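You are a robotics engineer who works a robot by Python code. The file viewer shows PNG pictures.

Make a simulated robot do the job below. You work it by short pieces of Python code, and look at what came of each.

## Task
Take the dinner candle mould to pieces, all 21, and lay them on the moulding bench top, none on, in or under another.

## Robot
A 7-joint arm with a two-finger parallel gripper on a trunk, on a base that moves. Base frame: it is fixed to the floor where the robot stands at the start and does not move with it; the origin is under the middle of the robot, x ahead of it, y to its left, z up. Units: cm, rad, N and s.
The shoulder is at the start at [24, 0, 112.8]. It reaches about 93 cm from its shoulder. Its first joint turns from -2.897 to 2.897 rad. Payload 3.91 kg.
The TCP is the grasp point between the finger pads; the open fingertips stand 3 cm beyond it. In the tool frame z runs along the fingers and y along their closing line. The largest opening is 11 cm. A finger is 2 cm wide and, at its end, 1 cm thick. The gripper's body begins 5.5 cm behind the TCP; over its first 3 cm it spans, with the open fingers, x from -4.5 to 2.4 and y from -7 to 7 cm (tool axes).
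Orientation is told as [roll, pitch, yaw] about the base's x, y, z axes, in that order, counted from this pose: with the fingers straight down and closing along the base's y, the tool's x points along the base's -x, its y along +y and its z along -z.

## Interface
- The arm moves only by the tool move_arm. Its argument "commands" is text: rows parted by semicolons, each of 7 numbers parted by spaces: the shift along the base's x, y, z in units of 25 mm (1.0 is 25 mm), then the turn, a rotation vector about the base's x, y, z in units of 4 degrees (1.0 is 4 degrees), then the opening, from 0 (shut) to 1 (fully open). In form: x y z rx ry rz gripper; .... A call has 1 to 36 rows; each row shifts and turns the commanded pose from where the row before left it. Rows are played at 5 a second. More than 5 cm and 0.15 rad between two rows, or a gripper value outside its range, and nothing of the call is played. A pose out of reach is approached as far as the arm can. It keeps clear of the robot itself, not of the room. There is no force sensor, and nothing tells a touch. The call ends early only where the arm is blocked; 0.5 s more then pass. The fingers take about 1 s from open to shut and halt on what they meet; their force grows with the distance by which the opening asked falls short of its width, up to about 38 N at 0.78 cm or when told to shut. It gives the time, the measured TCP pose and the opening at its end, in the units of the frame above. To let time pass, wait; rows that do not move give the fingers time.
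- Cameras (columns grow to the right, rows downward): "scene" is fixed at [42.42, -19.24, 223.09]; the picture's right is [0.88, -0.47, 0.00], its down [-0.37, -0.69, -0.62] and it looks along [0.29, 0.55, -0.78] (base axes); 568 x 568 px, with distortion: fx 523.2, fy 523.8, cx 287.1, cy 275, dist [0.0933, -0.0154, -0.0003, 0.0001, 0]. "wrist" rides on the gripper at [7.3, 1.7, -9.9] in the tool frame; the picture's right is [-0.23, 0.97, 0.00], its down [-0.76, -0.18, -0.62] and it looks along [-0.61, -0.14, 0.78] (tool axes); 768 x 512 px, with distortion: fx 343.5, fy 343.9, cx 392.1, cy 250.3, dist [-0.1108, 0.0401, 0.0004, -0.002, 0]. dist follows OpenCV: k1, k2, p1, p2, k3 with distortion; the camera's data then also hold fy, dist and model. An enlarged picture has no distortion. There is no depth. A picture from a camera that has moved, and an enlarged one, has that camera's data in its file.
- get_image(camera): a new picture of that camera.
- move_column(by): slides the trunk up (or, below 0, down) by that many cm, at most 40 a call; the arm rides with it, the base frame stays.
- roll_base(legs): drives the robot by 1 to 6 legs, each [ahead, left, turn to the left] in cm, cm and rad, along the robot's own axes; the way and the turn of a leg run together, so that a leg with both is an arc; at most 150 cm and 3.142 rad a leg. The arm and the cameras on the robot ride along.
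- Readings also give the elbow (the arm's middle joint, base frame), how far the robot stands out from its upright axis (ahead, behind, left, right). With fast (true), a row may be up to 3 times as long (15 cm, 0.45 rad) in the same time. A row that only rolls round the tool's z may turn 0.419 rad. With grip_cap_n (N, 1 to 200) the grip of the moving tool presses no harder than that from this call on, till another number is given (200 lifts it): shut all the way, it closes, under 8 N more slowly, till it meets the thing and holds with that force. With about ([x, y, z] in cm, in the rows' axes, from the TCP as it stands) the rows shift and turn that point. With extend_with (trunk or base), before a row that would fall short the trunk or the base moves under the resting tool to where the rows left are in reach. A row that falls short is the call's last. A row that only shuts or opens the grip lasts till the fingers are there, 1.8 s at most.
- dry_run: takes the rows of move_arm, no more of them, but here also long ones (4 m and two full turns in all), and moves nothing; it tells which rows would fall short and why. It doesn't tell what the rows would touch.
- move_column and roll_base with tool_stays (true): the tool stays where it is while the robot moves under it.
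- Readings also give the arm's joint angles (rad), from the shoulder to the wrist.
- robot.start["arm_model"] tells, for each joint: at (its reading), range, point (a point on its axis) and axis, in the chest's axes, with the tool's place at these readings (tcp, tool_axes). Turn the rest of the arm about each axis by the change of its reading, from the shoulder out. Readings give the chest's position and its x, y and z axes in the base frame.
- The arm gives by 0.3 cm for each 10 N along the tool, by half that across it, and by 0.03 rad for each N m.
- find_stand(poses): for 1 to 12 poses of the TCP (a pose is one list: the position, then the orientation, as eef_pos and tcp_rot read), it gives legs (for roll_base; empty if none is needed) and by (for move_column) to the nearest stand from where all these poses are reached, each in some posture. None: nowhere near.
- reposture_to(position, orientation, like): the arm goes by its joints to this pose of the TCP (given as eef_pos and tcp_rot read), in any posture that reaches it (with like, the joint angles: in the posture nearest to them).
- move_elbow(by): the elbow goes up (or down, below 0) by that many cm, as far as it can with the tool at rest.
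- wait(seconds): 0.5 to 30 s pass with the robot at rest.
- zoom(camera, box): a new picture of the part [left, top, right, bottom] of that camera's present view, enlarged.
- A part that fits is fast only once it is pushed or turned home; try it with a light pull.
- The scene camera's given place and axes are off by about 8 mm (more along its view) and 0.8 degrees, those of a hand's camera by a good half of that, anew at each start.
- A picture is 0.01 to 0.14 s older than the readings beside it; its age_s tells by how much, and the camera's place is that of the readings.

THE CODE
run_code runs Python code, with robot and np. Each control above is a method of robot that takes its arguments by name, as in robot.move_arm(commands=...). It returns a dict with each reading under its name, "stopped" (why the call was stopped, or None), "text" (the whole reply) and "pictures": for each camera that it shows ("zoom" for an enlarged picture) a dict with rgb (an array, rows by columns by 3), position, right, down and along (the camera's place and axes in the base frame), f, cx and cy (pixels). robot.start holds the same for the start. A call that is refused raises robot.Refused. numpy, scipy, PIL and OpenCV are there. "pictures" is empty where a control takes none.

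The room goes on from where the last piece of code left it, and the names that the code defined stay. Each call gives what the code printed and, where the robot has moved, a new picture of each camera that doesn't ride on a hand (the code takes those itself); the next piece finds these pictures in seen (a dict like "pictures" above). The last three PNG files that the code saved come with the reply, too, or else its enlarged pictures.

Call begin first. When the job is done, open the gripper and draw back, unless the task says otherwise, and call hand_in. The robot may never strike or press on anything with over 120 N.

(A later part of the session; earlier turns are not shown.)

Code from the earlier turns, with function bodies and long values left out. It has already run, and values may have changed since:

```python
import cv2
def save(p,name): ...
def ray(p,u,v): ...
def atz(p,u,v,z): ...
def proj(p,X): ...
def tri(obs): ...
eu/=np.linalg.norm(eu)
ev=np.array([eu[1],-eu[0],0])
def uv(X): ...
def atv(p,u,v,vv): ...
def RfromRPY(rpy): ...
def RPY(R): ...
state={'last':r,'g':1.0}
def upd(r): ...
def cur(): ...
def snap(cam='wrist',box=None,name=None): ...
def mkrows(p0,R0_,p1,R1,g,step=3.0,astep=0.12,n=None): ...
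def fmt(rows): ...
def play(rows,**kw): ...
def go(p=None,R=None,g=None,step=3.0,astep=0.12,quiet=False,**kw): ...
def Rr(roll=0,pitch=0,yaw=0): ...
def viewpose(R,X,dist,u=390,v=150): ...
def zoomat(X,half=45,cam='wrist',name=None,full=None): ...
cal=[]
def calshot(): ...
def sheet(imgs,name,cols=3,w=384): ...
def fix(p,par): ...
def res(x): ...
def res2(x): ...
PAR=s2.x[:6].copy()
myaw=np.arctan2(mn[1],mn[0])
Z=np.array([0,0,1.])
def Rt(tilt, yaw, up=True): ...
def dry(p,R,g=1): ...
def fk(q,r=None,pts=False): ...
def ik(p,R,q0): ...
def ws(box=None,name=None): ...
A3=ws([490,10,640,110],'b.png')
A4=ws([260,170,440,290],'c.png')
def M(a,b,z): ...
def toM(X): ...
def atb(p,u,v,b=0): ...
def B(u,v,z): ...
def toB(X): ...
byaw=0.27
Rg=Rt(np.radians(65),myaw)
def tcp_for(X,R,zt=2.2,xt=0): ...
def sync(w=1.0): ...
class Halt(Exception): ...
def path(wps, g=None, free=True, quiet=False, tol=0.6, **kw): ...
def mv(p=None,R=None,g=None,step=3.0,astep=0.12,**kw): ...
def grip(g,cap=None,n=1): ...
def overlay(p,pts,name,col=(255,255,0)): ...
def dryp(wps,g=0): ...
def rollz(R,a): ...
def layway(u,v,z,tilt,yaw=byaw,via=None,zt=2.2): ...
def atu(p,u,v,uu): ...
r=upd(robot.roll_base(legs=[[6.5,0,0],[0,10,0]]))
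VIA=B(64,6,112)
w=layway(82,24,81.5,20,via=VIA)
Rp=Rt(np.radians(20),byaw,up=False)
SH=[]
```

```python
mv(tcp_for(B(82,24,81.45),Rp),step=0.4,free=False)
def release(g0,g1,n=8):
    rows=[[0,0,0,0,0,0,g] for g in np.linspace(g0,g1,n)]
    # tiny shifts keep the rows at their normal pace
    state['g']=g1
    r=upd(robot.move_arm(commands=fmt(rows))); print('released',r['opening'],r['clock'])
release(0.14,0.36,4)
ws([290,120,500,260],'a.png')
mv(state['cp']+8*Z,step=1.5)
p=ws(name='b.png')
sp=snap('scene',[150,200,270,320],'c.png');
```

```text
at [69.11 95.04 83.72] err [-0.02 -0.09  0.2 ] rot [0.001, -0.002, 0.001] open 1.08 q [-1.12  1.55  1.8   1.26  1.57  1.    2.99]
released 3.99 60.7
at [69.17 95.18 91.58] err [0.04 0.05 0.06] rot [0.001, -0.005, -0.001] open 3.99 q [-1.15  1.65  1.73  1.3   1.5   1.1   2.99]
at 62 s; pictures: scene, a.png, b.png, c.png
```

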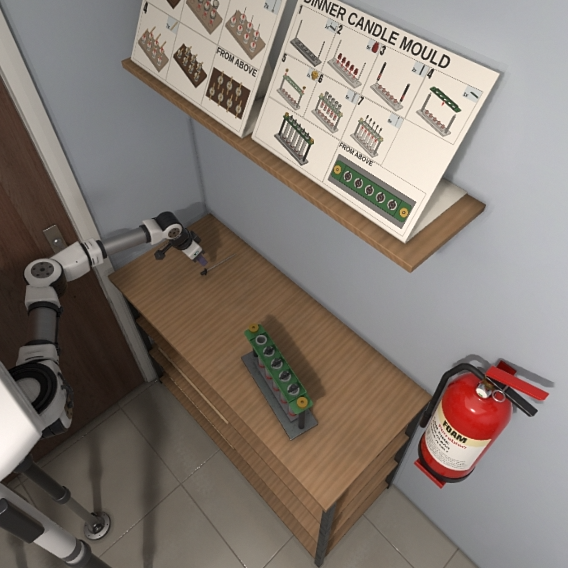

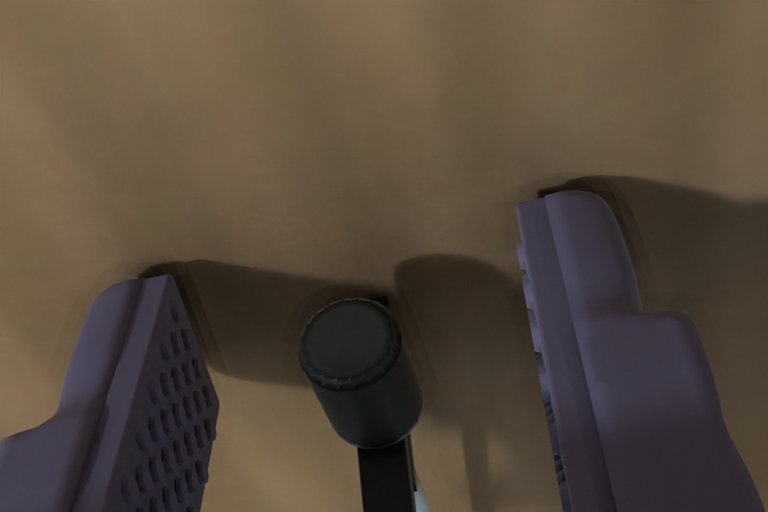

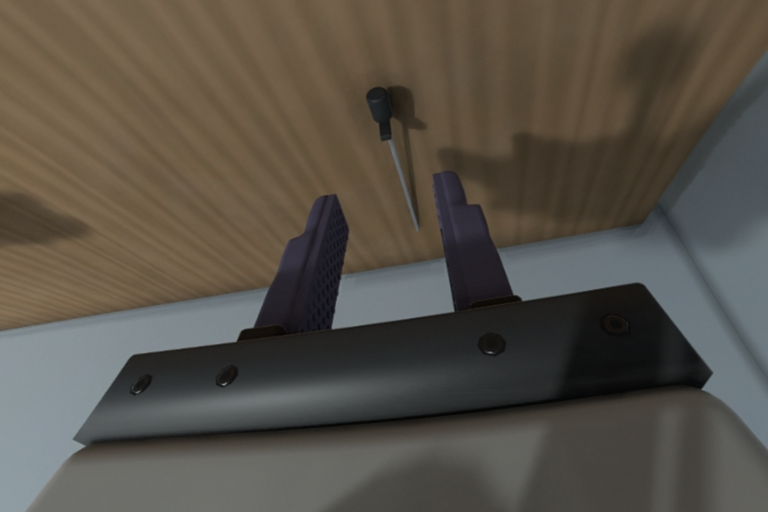

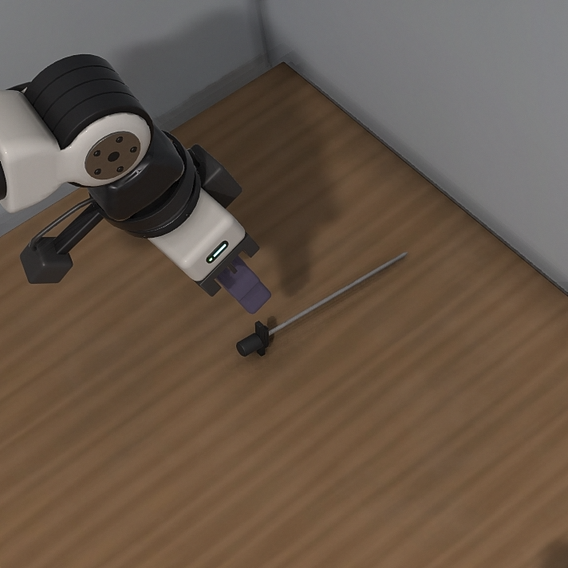

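```python
mv(tcp_for(B(82,24,81.6),Rp),step=1.0,g=0.4)
mv(tcp_for(B(84.4,24,81.6),Rp),step=0.3)
mv(state['cp']+8*Z,step=1.5)
p=ws(name='b.png')
```

```text
at [69.3  95.32 83.67] err [0.17 0.19 0.  ] rot [0.001, -0.004, -0.0] open 4.36 q [-1.12  1.55  1.8   1.25  1.57  1.    2.99]
at [68.34 96.96 83.88] err [-0.15 -0.48  0.21] rot [0.004, -0.001, 0.017] open 4.36 q [-1.13  1.53  1.81  1.21  1.57  0.98  3.02]
at [68.39 96.85 91.76] err [-0.06 -0.47  0.04] rot [0.003, -0.001, 0.013] open 4.36 q [-1.16  1.66  1.74  1.27  1.48  1.09  3.01]
at 68 s; pictures: scene, b.png
```

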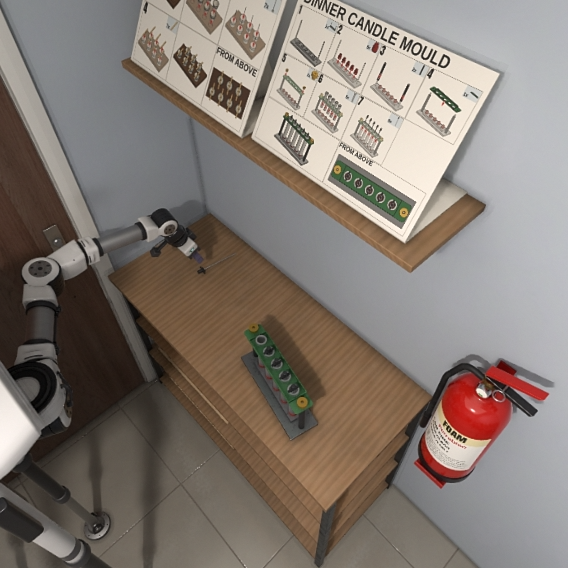

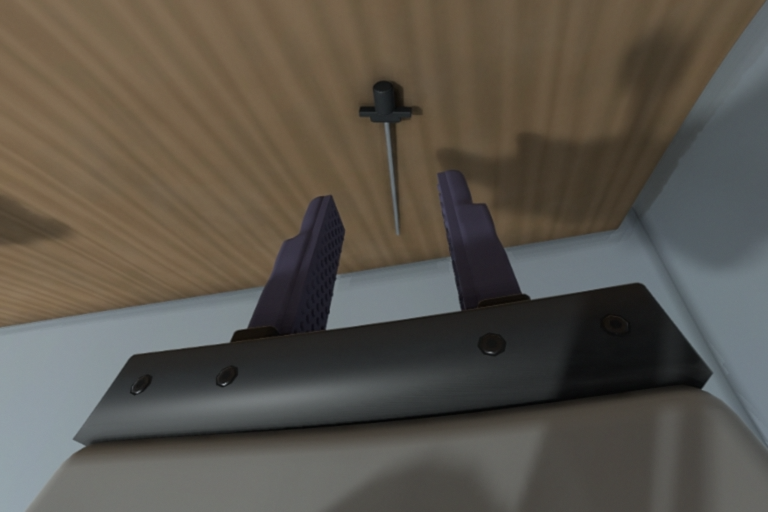

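```python
def back(Rend,Pend,g):
    Ra=Rt(np.radians(45),byaw)
    path([(VIA-4*Z,rollz(Ra,np.pi*0.99),4),(VIA,rollz(Ra,np.pi/2),3,0.145),(VIA,Ra,3,0.145),(Pend,Rend,3.5)],g=g,tol=1.0)
def approach_pin(a,name=None):
    G=tcp_for(M(a,0,97.6),Rg)
    back(Rg,G-4*Rg[:,2]+4*Z,0.26)
    mv(G-4*Rg[:,2],step=2)
    p=ws([290,90,500,230]); 
    mv(G,step=1.0)
    q=ws([290,130,500,270])
    ims=[]
    for x in (p,q):
        im=x['rgb'].copy(); u,v=proj(x,M(a,0,97.94))[0]; cv2.circle(im,(int(u),int(v)),3,(255,255,0),-1); ims.append(im)
    if name: sheet(ims,name,2,500)
    return G
sync()
G=approach_pin(4.35,'a.png')
```

```text
at [ 66.99  48.9  104.2 ] err [-0.18  0.12 -0.02] rot [-0.002, 0.007, 0.001] open 2.83 q [-0.9   1.49  1.56  2.47  2.72  1.4  -1.42]
at [ 67.1   48.71 100.06] err [-0.07 -0.07 -0.16] rot [-0.003, 0.0, -0.002] open 2.83 q [-0.91  1.43  1.68  2.46  2.85  1.38 -1.43]
at [70.75 48.94 98.65] err [-0.04 -0.    0.12] rot [-0.002, 0.002, -0.002] open 2.83 q [-0.85  1.51  1.73  2.35  2.85  1.28 -1.51]
at 79 s; pictures: scene, a.png
```

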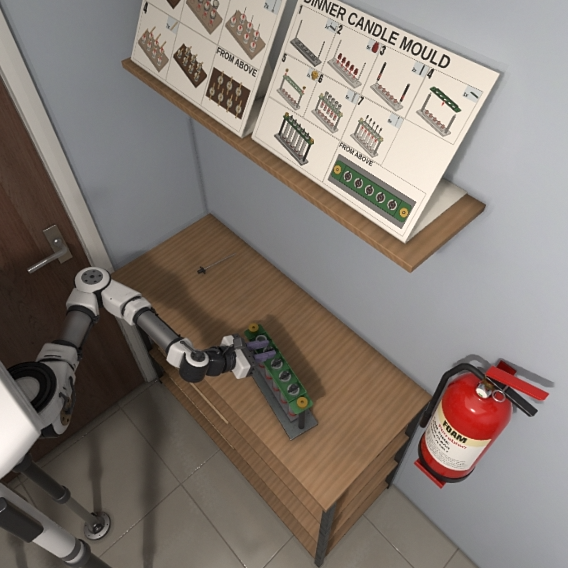

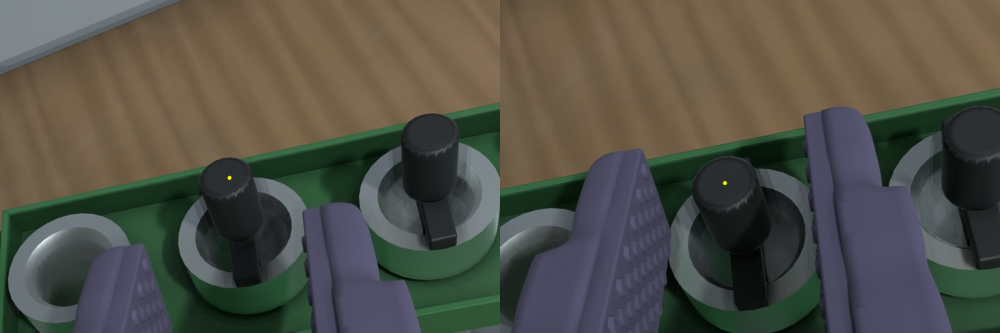

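```python
def pull_pin(G):
    r=grip(0,cap=15)
    if not 0.85<r['opening']<1.3: raise Halt('grip width')
    r=path([(G+2*Z,None,0.5),(G+18.5*Z,None,1.8)])
    if not 0.85<r['opening']<1.3: raise Halt('lost')
def lay_pin(u,v=24,tg=65):
    tilt=85-tg
    w=layway(u,v,81.6,tilt,via=VIA); Rp=w[-1][1]
    path(w[:4],tol=1.0)
    path([(w[4][0]+1.5*Z,Rp,1.5),(w[4][0],Rp,0.4)],free=False)
    ims=[ws([290,120,500,260])['rgb']]
    release(0.14,0.4,4)
    mv(state['cp']+2.3*eu,step=0.3,quiet=True,tol=1.0)
    mv(state['cp']+8*Z,step=1.5,quiet=True,tol=1.0)
    ims.append(ws()['rgb']); return ims
pull_pin(G)
sheet(lay_pin(76),'a.png',2,560)
```

```text
grip 1.06 [70.78, 48.93, 98.64] None
at [ 70.82  48.85 116.96] err [ 0.03 -0.09 -0.07] rot [-0.001, 0.004, -0.001] open 1.06 q [-0.85  1.75  1.28  2.29  2.32  1.33 -1.35]
at [70.56 89.46 91.8 ] err [-0.17  0.11  0.13] rot [-0.002, 0.001, 0.002] open 1.06 q [-1.12  1.69  1.76  1.43  1.54  1.07  2.81]
at [70.61 89.53 83.84] err [-0.12  0.18  0.17] rot [-0.001, -0.001, 0.004] open 1.06 q [-1.09  1.58  1.85  1.39  1.63  0.97  2.8 ]
released 4.38 98.2
at 102 s; pictures: scene, a.png
```

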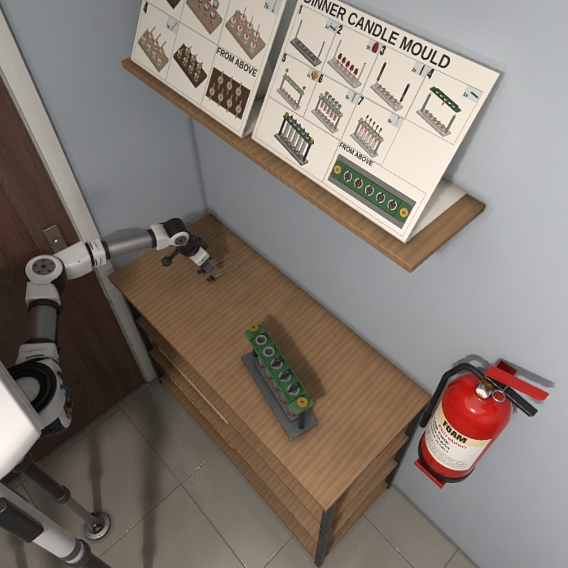

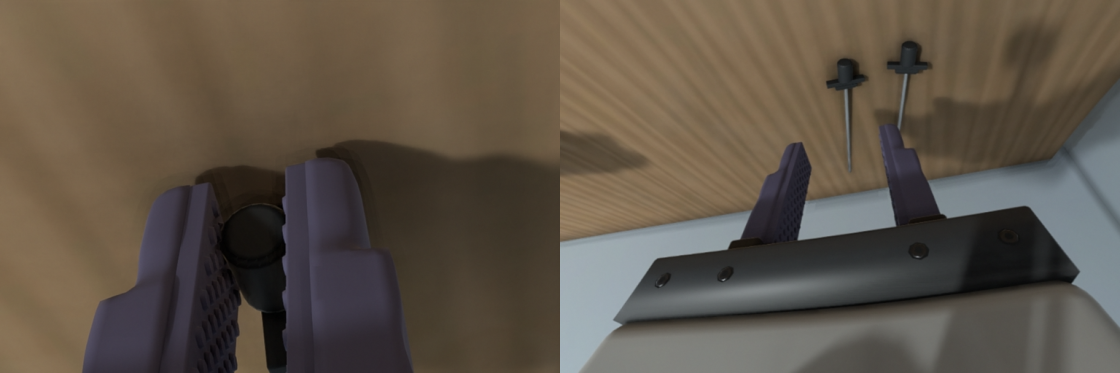

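```python
ims=[]
for a,u,n in ((-0.05,70,'a.png'),(-4.45,64,'b.png')):
    G=approach_pin(a,n); pull_pin(G); ims+=lay_pin(u)
sheet(ims,'c.png',2,500)
```

```text
at [ 67.42  44.53 104.11] err [ 0.05  0.15 -0.11] rot [0.004, -0.0, -0.003] open 2.88 q [-0.74  1.58  1.57  2.45  2.69  1.49 -1.53]
at [ 67.34  44.41 100.3 ] err [-0.03  0.03  0.08] rot [0.001, -0.001, -0.004] open 2.88 q [-0.74  1.56  1.66  2.44  2.79  1.47 -1.58]
at [71.04 44.68 98.65] err [0.05 0.13 0.12] rot [0.001, -0.001, -0.004] open 2.88 q [-0.71  1.55  1.68  2.33  2.8   1.38 -1.56]
grip 1.1 [71.08, 44.7, 98.65] None
at [ 71.01  44.54 117.01] err [ 0.02 -0.01 -0.02] rot [0.001, 0.0, -0.002] open 1.1 q [-0.72  1.79  1.23  2.24  2.29  1.44 -1.37]
at [72.34 83.53 91.47] err [ 0.01 -0.03 -0.2 ] rot [-0.002, 0.003, -0.0] open 1.1 q [-1.07  1.67  1.69  1.53  1.62  1.14  2.66]
at [72.42 83.51 83.74] err [ 0.09 -0.05  0.07] rot [0.0, -0.001, -0.0] open 1.1 q [-1.06  1.57  1.79  1.5   1.72  1.04  2.63]
released 4.4 132.0
at [ 67.61  39.93 104.19] err [ 0.04 -0.06 -0.03] rot [0.003, -0.0, 0.001] open 2.83 q [-0.58  1.6   1.55  2.4   2.67  1.59 -1.58]
at [ 67.57  39.85 100.12] err [-0.   -0.14 -0.1 ] rot [0.001, -0.001, -0.001] open 2.83 q [-0.58  1.58  1.64  2.4   2.75  1.57 -1.63]
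at [71.28 40.19 98.39] err [ 0.09  0.04 -0.14] rot [0.001, 0.001, -0.001] open 2.83 q [-0.57  1.56  1.69  2.29  2.8   1.48 -1.62]
grip 1.09 [71.17, 40.24, 98.46] None
at [ 71.11  40.13 117.03] err [-0.08 -0.02  0.  ] rot [0.001, 0.002, 0.001] open 1.08 q [-0.57  1.77  1.24  2.2   2.33  1.54 -1.4 ]
at [73.92 77.7  91.52] err [-0.01 -0.08 -0.15] rot [-0.006, 0.006, 0.001] open 1.08 q [-1.01  1.65  1.67  1.6   1.69  1.18  2.51]
at [73.94 77.82 83.96] err [0.01 0.04 0.29] rot [-0.001, -0.0, 0.001] open 1.08 q [-0.99  1.55  1.78  1.57  1.8   1.08  2.48]
released 4.4 165.8
at 169 s; pictures: scene, a.png, b.png, c.png
```

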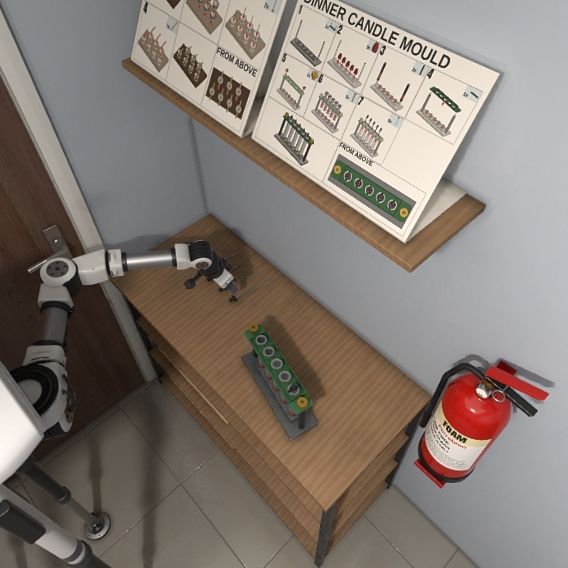

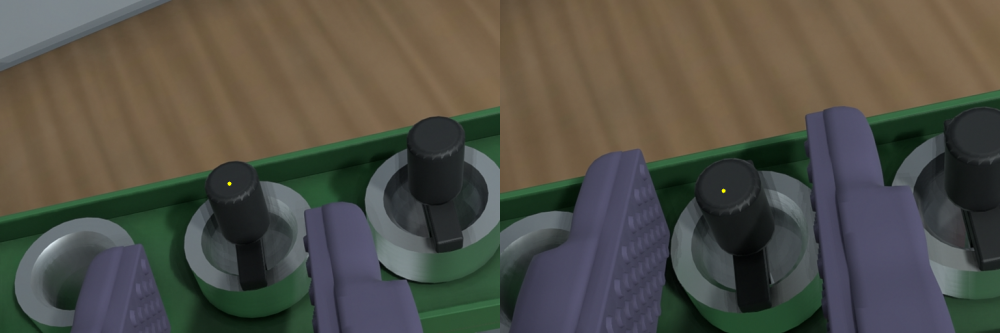

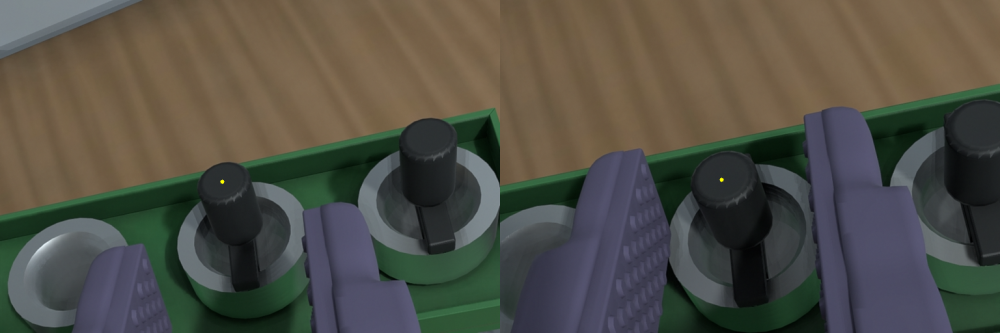

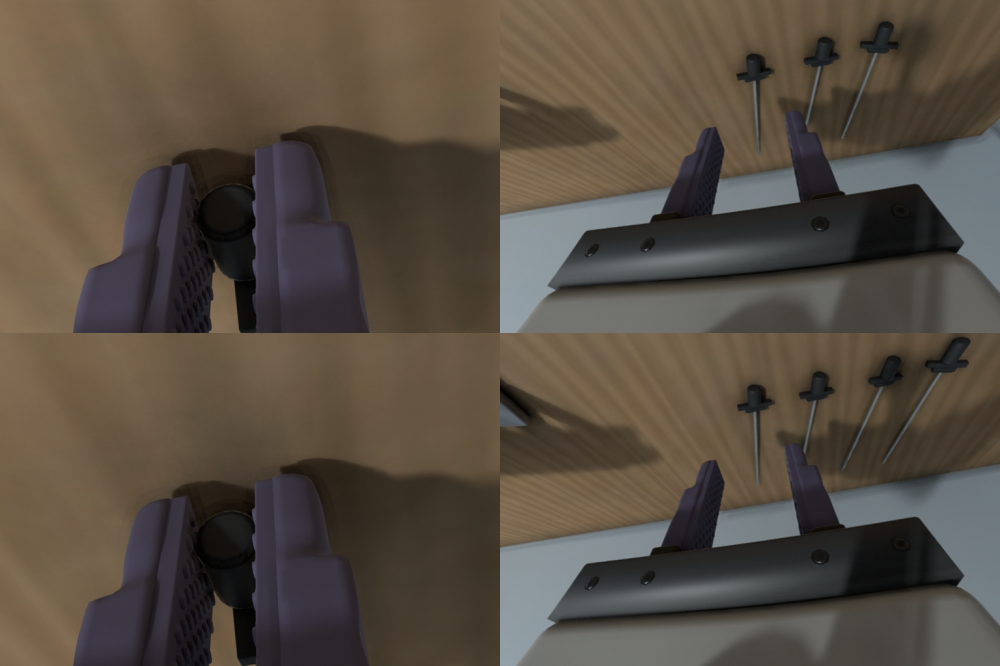

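```python
G=approach_pin(-8.87,'a.png'); pull_pin(G); ims=lay_pin(58)
sheet(ims,'b.png',2,500)
G=tcp_for(M(8.75,0,95.6),Rg)
back(Rg,G-6*Rg[:,2]+2*Z,0.36)
T1=ws([280,80,580,280],'c.png')
```

```text
at [ 67.83  35.8  104.18] err [ 0.06  0.23 -0.04] rot [-0.004, -0.004, -0.003] open 2.89 q [-0.45  1.6   1.6   2.34  2.7   1.64 -1.66]
at [ 67.73  35.61 100.07] err [-0.04  0.04 -0.15] rot [-0.004, -0.003, -0.003] open 2.89 q [-0.43  1.61  1.74  2.33  2.78  1.61 -1.76]
at [71.3  35.7  98.56] err [-0.09 -0.03  0.03] rot [-0.002, -0.001, -0.003] open 2.89 q [-0.42  1.59  1.76  2.23  2.81  1.51 -1.73]
grip 1.09 [71.29, 35.71, 98.57] None
at [ 71.43  35.74 116.93] err [ 0.04  0.01 -0.1 ] rot [-0.002, 0.001, -0.0] open 1.09 q [-0.45  1.8   1.33  2.18  2.38  1.56 -1.51]
at [75.43 72.09 91.5 ] err [-0.1   0.09 -0.17] rot [-0.005, 0.005, 0.003] open 1.09 q [-0.92  1.7   1.75  1.64  1.7   1.13  2.35]
at [75.47 71.98 83.98] err [-0.06 -0.02  0.31] rot [-0.004, -0.001, 0.002] open 1.09 q [-0.89  1.61  1.85  1.61  1.8   1.04  2.32]
released 4.39 200.7
at [ 65.13  53.08 100.92] err [-0.03 -0.01 -0.15] rot [0.005, -0.0, -0.001] open 3.98 q [-1.08  1.39  1.61  2.53  2.78  1.32 -1.3 ]
at 212 s; pictures: scene, a.png, b.png, c.png
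```

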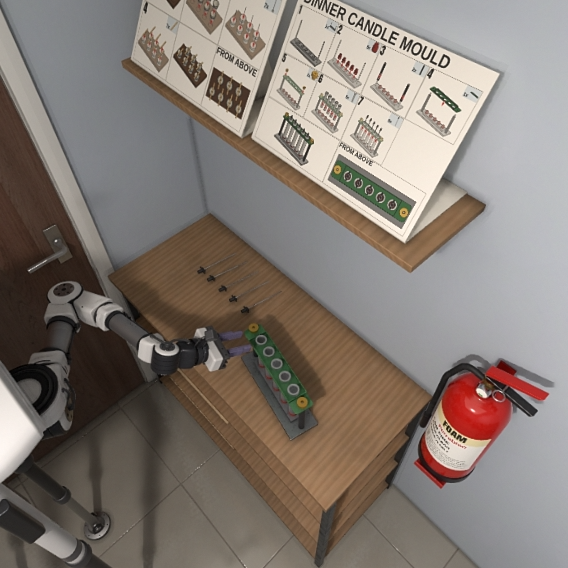

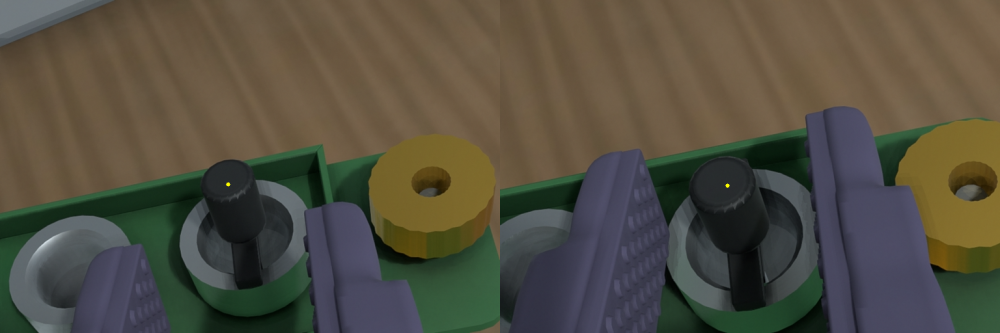

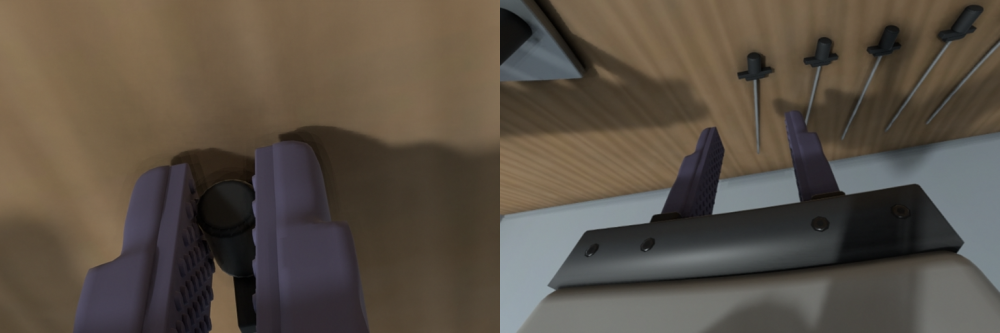

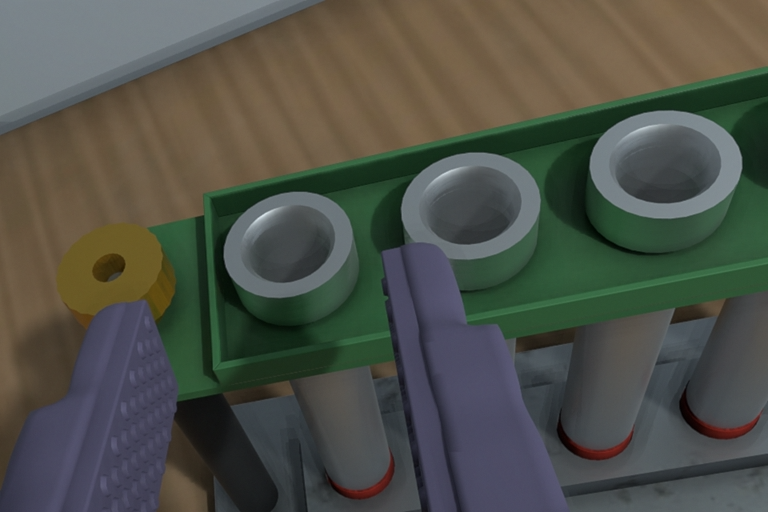

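```python
# tray rim corners in two views
Ta=fix(cal[2][2],PAR); Tb=fix(cal[1][2],PAR); Tc=fix(cal[1][1],PAR); Td=fix(cal[2][1],PAR)
print('front-left rim', *[f(x) for f,x in zip((toM,np.array),tri([(T1,214,373),(Ta,(886-768)*2,(550-512)*2),(Tb,(890-768)*2,(294-256)*2)]))])
print('front-right rim', *[f(x) for f,x in zip((toM,np.array),tri([(A3,373,434),(Td,(641-384)*2,(541-512)*2),(Tc,(632-384)*2,(292-256)*2)]))])
print('rim bottom',atb(A3,361,484,-2.5),'rim top',atb(A3,373,434,-2.5), 'plate bottom',atb(A3,358,505,-2.5))
print('back right rim',toM(atz(A3,242,187,95.1)),toM(atz(A3,373,434,95.1)))
print([atb(T1,u,v) for u,v in [(289,243),(470,198),(665,159)]])
```

```text
front-left rim [11.11 -2.78 95.18] [0.08 0.15 0.15]
front-right rim [-11.02  -2.71  95.32] [0.12 0.15 0.18]
rim bottom [-11.3   -2.5   94.27] rim top [-11.27  -2.5   95.07] plate bottom [-11.35  -2.5   93.92]
back right rim [-11.23   3.13  95.1 ] [-11.25  -2.54  95.1 ]
[array([ 8.76,  0.  , 95.9 ]), array([ 4.33, -0.  , 96.12]), array([-0.09, -0.  , 96.03])]
at 212 s; pictures: none, as the robot has not moved
```

```python
print('tube bottom',atb(A4,648,214,-1.2),atb(A4,470,251,-1.2),'ring bottom',atb(A4,652,233,-1.3), 'tube sides',atb(A4,597,182),atb(A4,702,155),'ring',atb(A4,598,195),atb(A4,711,175))
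Rv=Rr(0,0,myaw+np.pi/2)
path([(M(8.75,-6,108),Rt(np.radians(30),myaw)),(M(8.75,0,106),Rv)],g=0.4)
mv(M(8.75,0,101),Rv,step=1.5)
p=ws([280,110,520,270]); 
def ring(c,r,n=24): return [np.array(c)+r*np.array([np.cos(t),np.sin(t),0]) for t in np.linspace(0,2*np.pi,n,endpoint=False)]
overlay(p,ring(M(8.75,0,96.03),1.6)+ring(M(13.2,0,96.6),1.5),'a.png')
```

```text
tube bottom [ 0.14 -1.2  82.89] [ 4.35 -1.2  82.77] ring bottom [ 0.17 -1.3  82.23] tube sides [ 1.23 -0.   82.79] [-1.27  0.   83.04] ring [ 1.31 -0.   82.27] [-1.37 -0.   82.19]
at [ 72.52  53.42 106.07] err [-0.07 -0.01  0.07] rot [-0.001, -0.002, 0.004] open 4.39 q [-0.59  1.73  1.38  1.57  1.41  1.76  0.78]
at [ 72.57  53.3  101.02] err [-0.02 -0.13  0.02] rot [-0.001, -0.0, 0.002] open 4.39 q [-0.6   1.66  1.44  1.61  1.47  1.69  0.77]
at 218 s; pictures: scene, a.png
```

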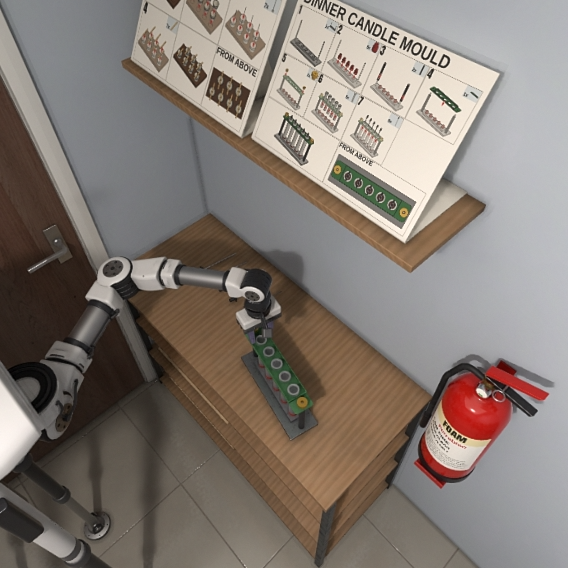

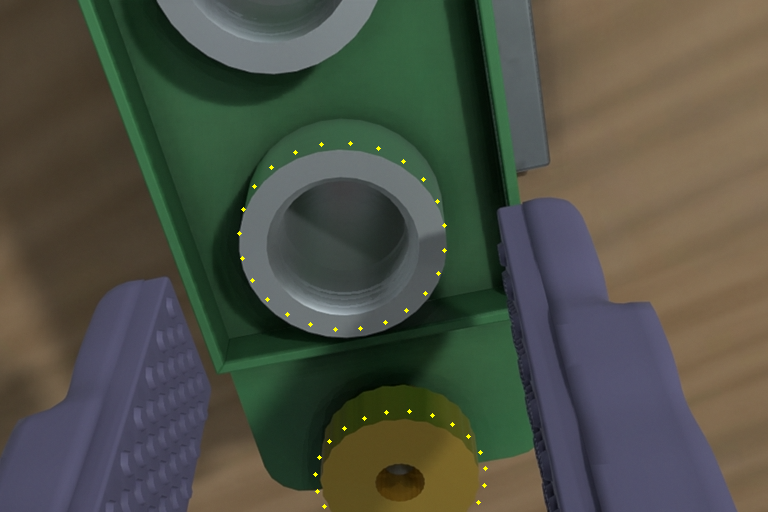

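```python
G=M(8.8,0,98.35)
mv(G,step=0.6,free=False)
ws([280,110,520,270],'a.png')
grip(0,cap=25)
mv(G+1.5*Z,step=0.25,free=False)
ws([280,110,520,270],'b.png')
snap('scene',[215,300,345,430],'c.png');
```

```text
at [72.68 53.49 98.52] err [0.09 0.01 0.17] rot [-0.001, -0.002, 0.001] open 4.39 q [-0.61  1.63  1.48  1.63  1.5   1.66  0.77]
grip 3.11 [72.66, 53.49, 98.51] None
at [72.5  53.39 99.9 ] err [-0.09 -0.09  0.05] rot [-0.001, -0.0, 0.001] open 3.11 q [-0.61  1.65  1.46  1.62  1.48  1.68  0.77]
at 222 s; pictures: scene, a.png, b.png, c.png
```

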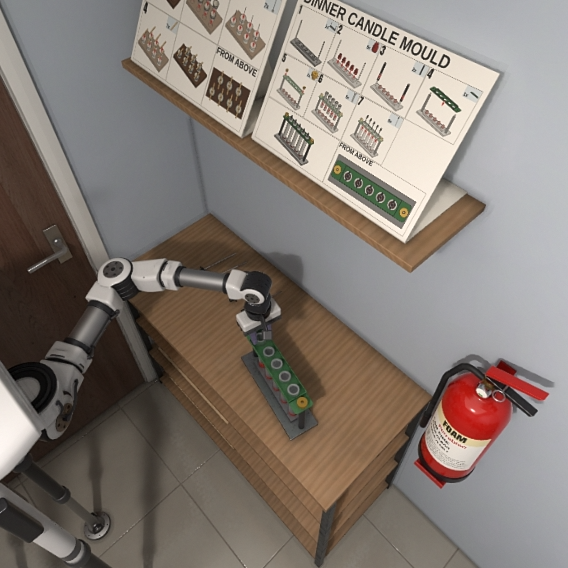

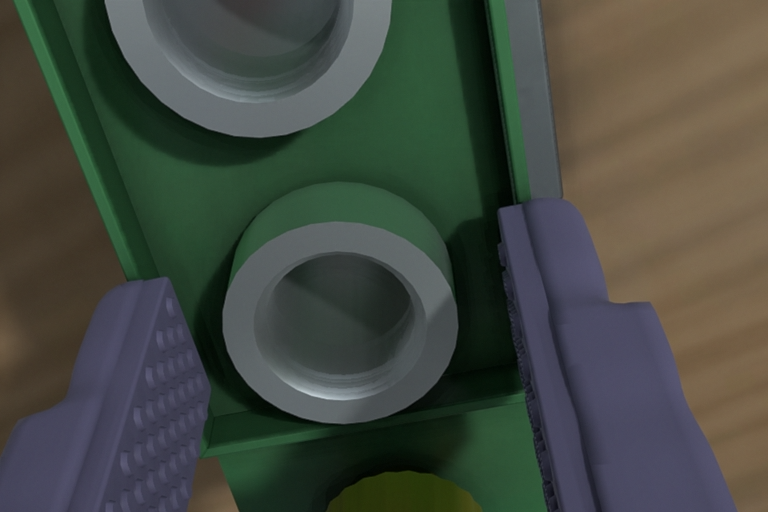

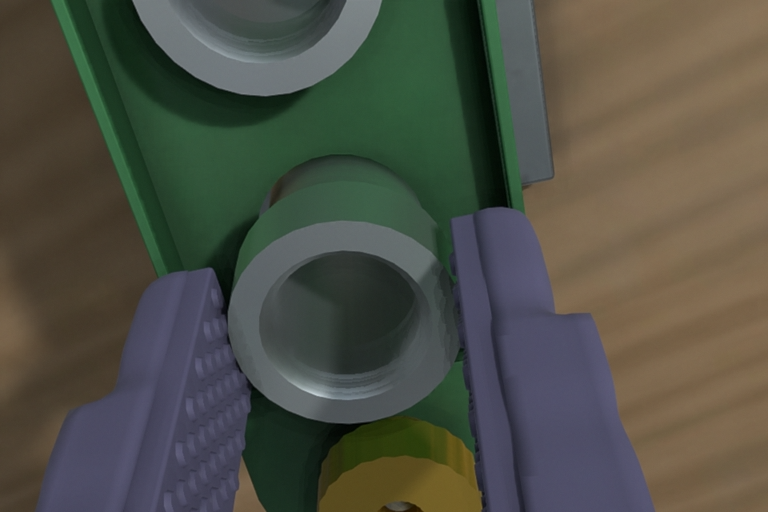

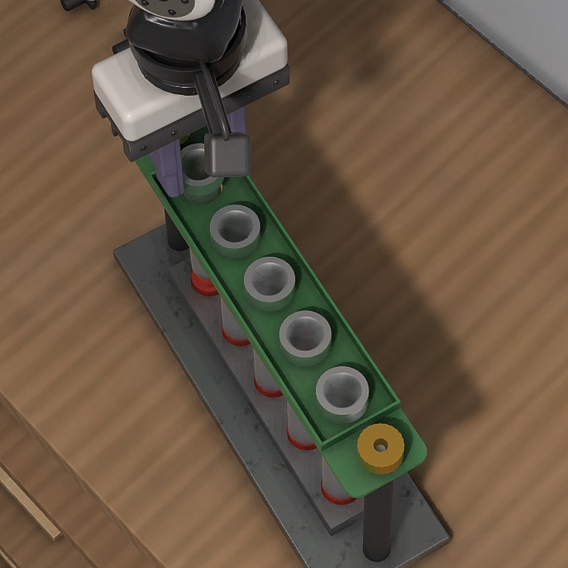

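```python
mv(G+5*Z,step=0.7,free=False)
snap('scene',[235,340,295,400],'a.png');
```

```text
at [ 72.53  53.45 103.26] err [-0.06 -0.03 -0.09] rot [-0.001, -0.0, 0.001] open 3.11 q [-0.6   1.7   1.42  1.59  1.44  1.72  0.78]
at 223 s; pictures: scene, a.png
```

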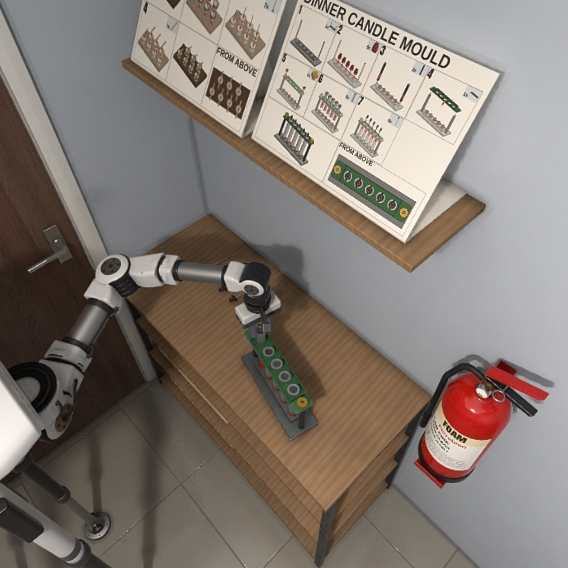

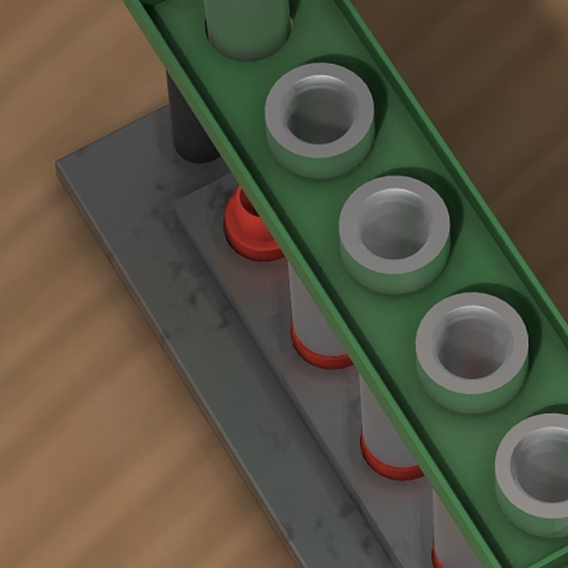

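```python
mv(G+15.8*Z,step=1.2,free=False)
SP=B(60,11,0)
Rv2=Rr(0,0,byaw+np.pi/2)
mv(SP+114*Z,Rv2,step=2)
mv(SP+97*Z,step=2)
ws([280,110,520,270],'a.png')
mv(SP+95.7*Z,step=0.4,free=False)
ws([280,110,520,270],'b.png')
snap('scene',[180,270,260,350],'c.png');
```

```text
at [ 72.42  53.62 114.07] err [-0.17  0.14 -0.08] rot [-0.001, -0.0, 0.001] open 3.11 q [-0.57  1.89  1.35  1.46  1.27  1.82  0.83]
at [ 63.15  70.7  113.95] err [-0.05  0.04 -0.05] rot [0.001, 0.0, 0.004] open 3.11 q [-1.05  1.89  1.3   1.66  1.22  1.8   0.87]
at [63.06 70.93 96.98] err [-0.14  0.27 -0.02] rot [0.001, 0.0, 0.003] open 3.11 q [-1.08  1.68  1.54  1.83  1.46  1.57  0.82]
at [63.12 70.53 95.61] err [-0.08 -0.13 -0.09] rot [0.0, 0.002, 0.002] open 3.11 q [-1.08  1.67  1.56  1.84  1.48  1.56  0.81]
at 231 s; pictures: scene, a.png, b.png, c.png
```

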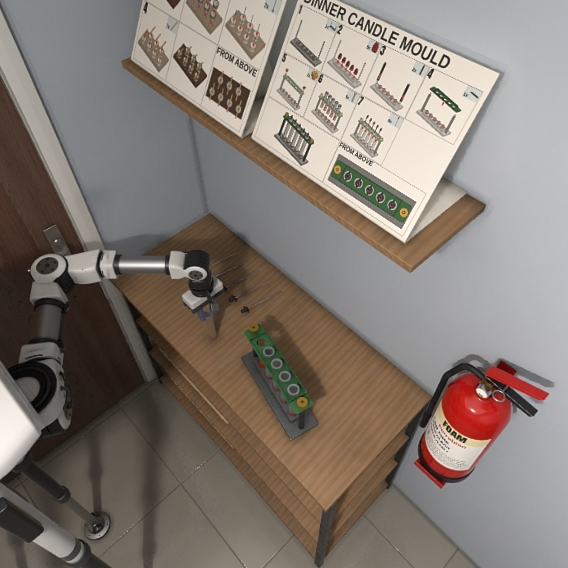

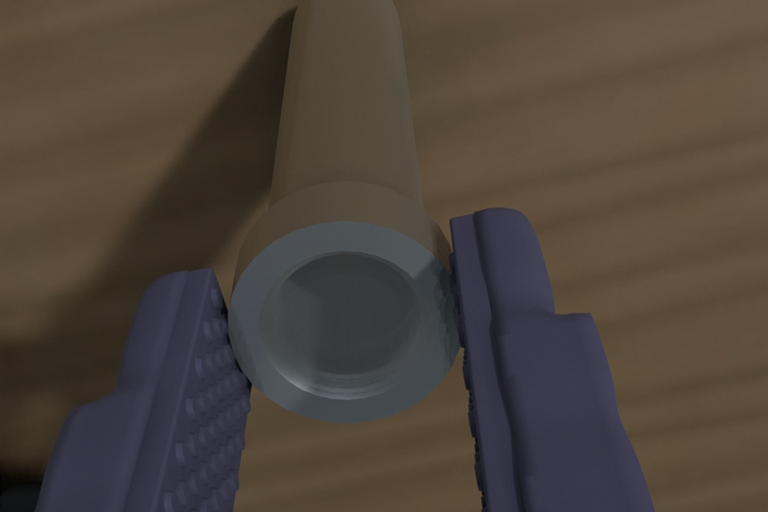

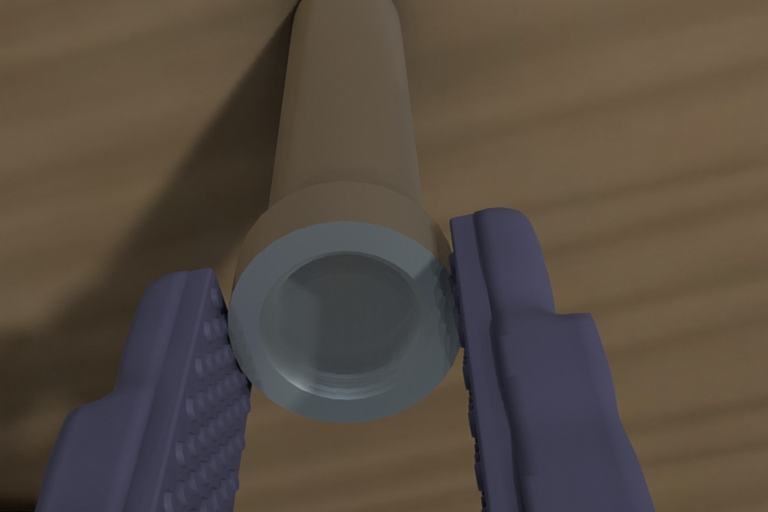

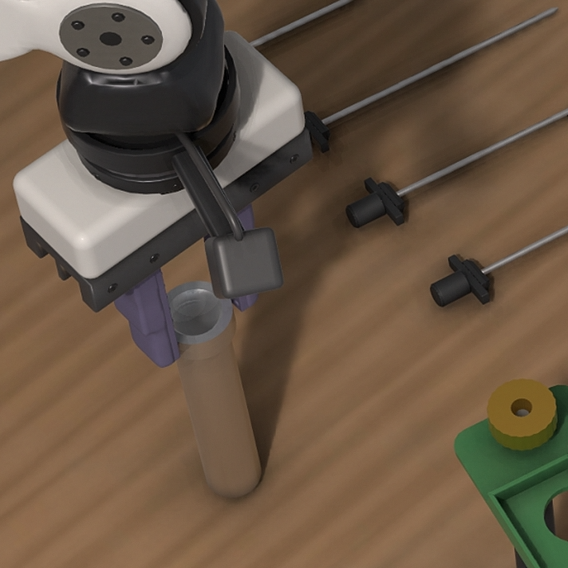

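```python
ims=[ws([330,80,450,160])['rgb']]
for z in (95.4,95.15):
    mv(SP+z*Z,step=0.2,free=False); ims.append(ws([330,80,450,160])['rgb'])
sheet(ims,'a.png',2,560)
ws([280,110,520,270],'b.png');
```

```text
at [63.11 70.56 95.25] err [-0.09 -0.1  -0.15] rot [0.0, 0.002, 0.002] open 3.11 q [-1.08  1.66  1.57  1.84  1.48  1.55  0.81]
at [63.11 70.55 95.24] err [-0.09 -0.11  0.09] rot [0.001, 0.0, 0.002] open 3.11 q [-1.08  1.66  1.57  1.84  1.48  1.55  0.81]
at 232 s; pictures: scene, a.png, b.png
```

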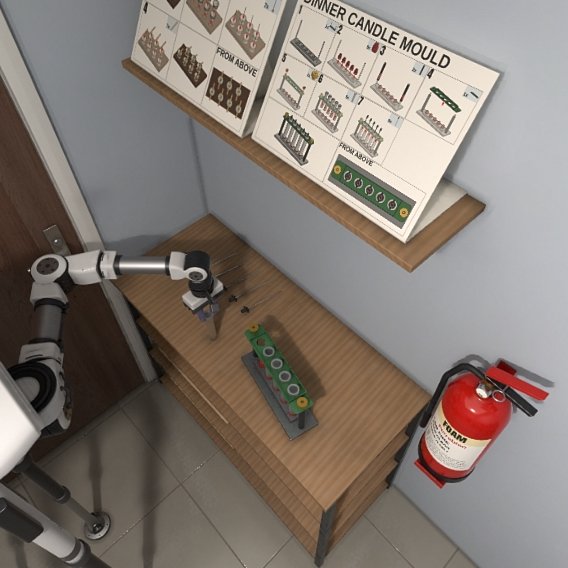

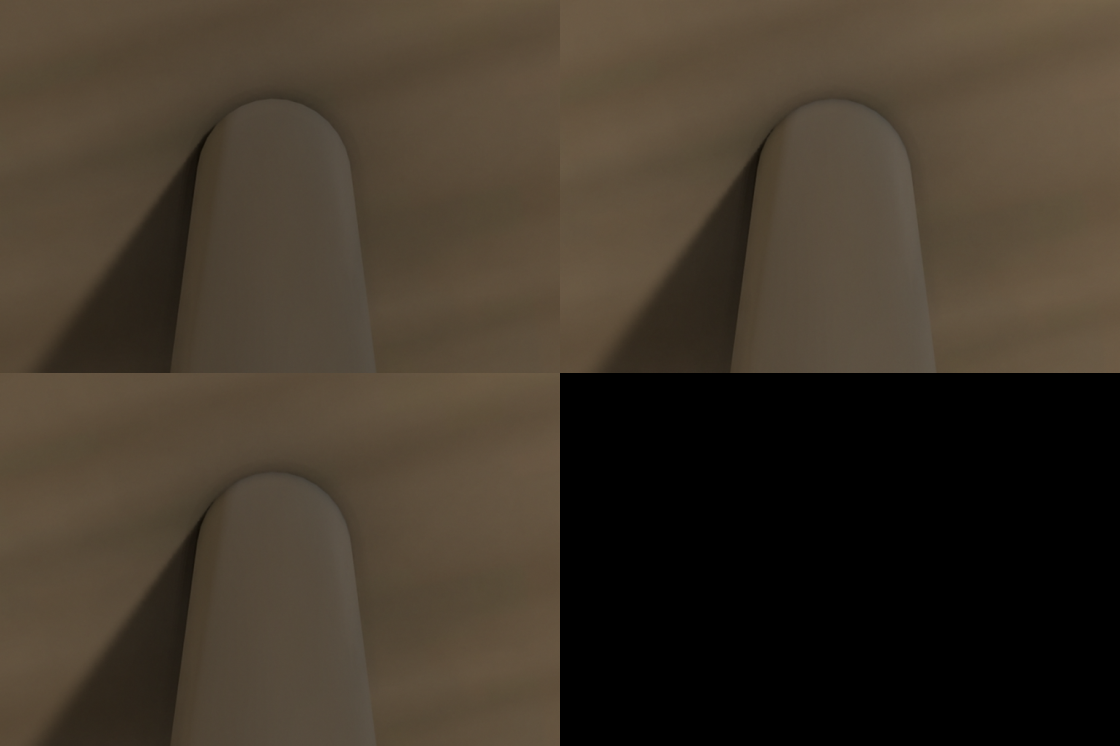

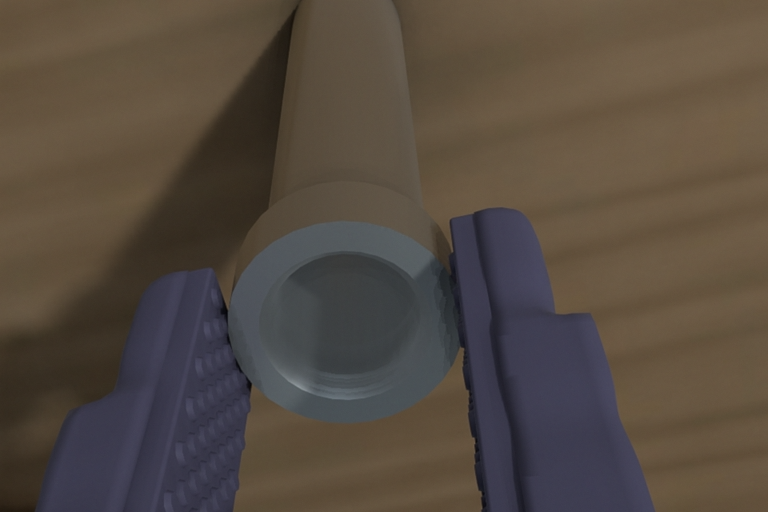

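```python
release(0.32,0.45,4)
mv(SP+103*Z,step=1.5)
p=ws([280,40,520,200]); overlay(p,ring(SP+92.85*Z,1.6),'a.png')
Rg2=Rt(np.radians(58),byaw)
G2=tcp_for(SP+87*Z,Rg2,2.35)
Rp2=Rt(np.radians(32),byaw,up=False)
pre=G2-5*Rg2[:,2]
w=[(SP+103*Z-6*ev,Rt(np.radians(20),byaw)),(pre+4*Z-1*ev,Rg2),(pre,Rg2),(G2,Rg2)]
dryp(w)
V2=B(64,6,100); Ra=Rt(np.radians(45),byaw)
for u in (83.5,77,57.5):
    dryp(w+[(G2+6*Z,Rg2),(V2,Ra),(V2,rollz(Ra,np.pi/2)),(V2,rollz(Ra,np.pi*.99)),(tcp_for(B(u,11,88),Rp2,2.35),Rp2),(tcp_for(B(u,11,81.1),Rp2,2.35),Rp2)])
```

```text
released 4.93 234.0
at [ 63.13  70.64 103.13] err [-0.07 -0.02  0.13] rot [0.0, 0.002, 0.002] open 4.93 q [-1.08  1.76  1.45  1.8   1.36  1.65  0.83]
8 would fall short: row 6 (row 6: joint 4 at its end (1 is at the shoulder); short by 1.8 cm and 0.14 rad; another posture of the arm reaches the last pose; with extend_with the robot looks for a place from which the rows are in reach)
21 would fall short: row 6 (row 6: joint 4 at its end (1 is at the shoulder); short by 1.8 cm and 0.14 rad; another posture of the arm reaches the last pose; with extend_with the robot looks for a place from which the rows are in reach)
21 would fall short: row 6 (row 6: joint 4 at its end (1 is at the shoulder); short by 1.8 cm and 0.14 rad; another posture of the arm reaches the last pose; with extend_with the robot looks for a place from which the rows are in reach)
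21 would fall short: row 6 (row 6: joint 4 at its end (1 is at the shoulder); short by 1.8 cm and 0.14 rad; another posture of the arm reaches the last pose; with extend_with the robot looks for a place from which the rows are in reach)
at 236 s; pictures: scene, a.png
```

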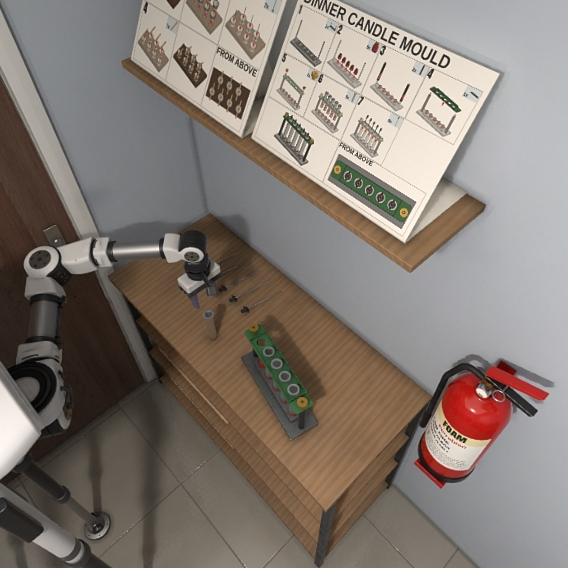

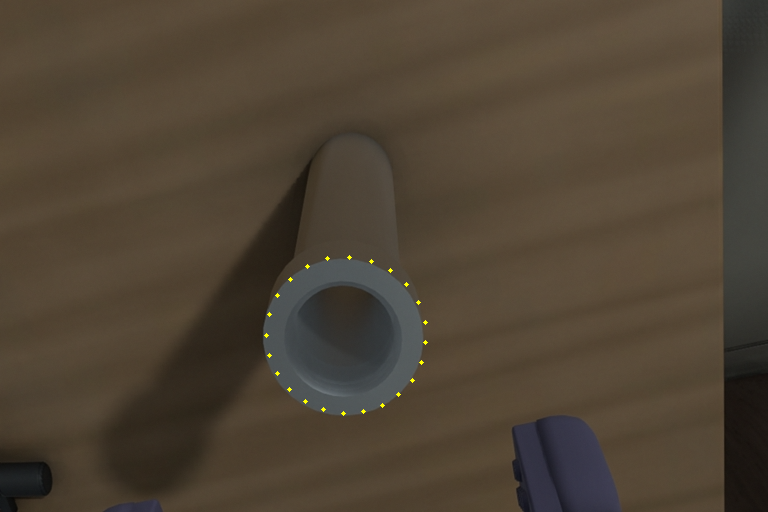

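```python
w=[(SP+103*Z-1*ev,Rt(np.radians(20),byaw),3,0.145),(G2+12*Z,Rg2),(G2,Rg2,1.5)]
if dryp(w):
    path(w,g=0.55)
    p=ws([240,30,560,290]); overlay(p,ring(SP+92.85*Z,1.6)+ring(SP+79.7*Z,1.2),'a.png')
```

```text
7 every row is in reach
at [61.23 70.23 88.38] err [-0.04  0.1   0.13] rot [0.002, 0.005, -0.001] open 6.01 q [-1.69  0.85  1.81  2.38  2.86  1.12 -0.69]
at 241 s; pictures: scene, a.png
```

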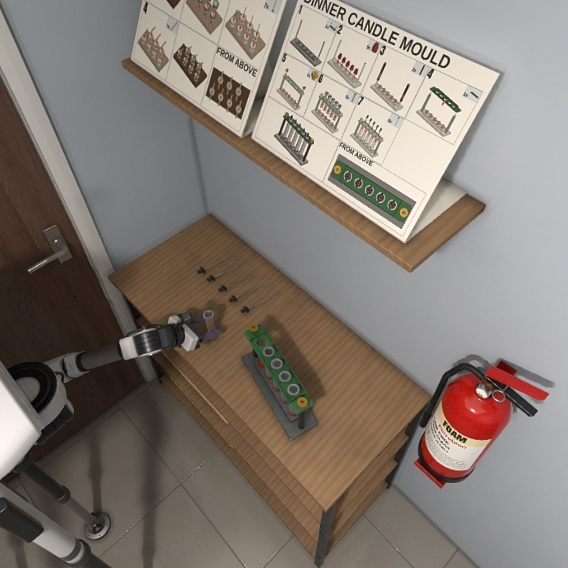

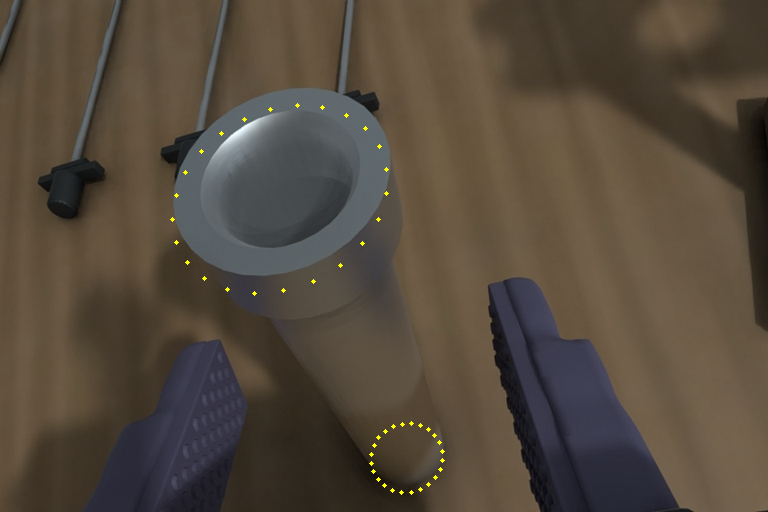

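```python
grip(0,cap=25)
Rp2=Rt(np.radians(30.3),byaw,up=False)
def tube_way(u,v=11.5):
    return [(G2+1*Z,Rg2,0.5),(G2+7*Z,Rg2,2),(V2,Ra),(V2,rollz(Ra,np.pi/2)),(V2,rollz(Ra,np.pi*.99)),(tcp_for(B(u,v,88),Rp2,2.35),Rp2),(tcp_for(B(u,v,82.2),Rp2,2.35),Rp2,1.2)]
w=tube_way(83.5)
if dryp(w):
    path(w,tol=1.0); print(toB(state['last']['elbow']))
    ws([240,90,560,400],'a.png'); snap('scene',[130,240,230,340],'b.png')
```

```text
grip 2.42 [61.22, 70.22, 88.38] None
14 every row is in reach
at [56.24 93.14 84.19] err [-0.03  0.01 -0.04] rot [0.004, 0.005, -0.002] open 2.42 q [-1.51  1.75  2.01  1.81  1.7   0.61  2.76]
[ 87.75 -32.4  117.56]
at 254 s; pictures: scene, a.png, b.png
```

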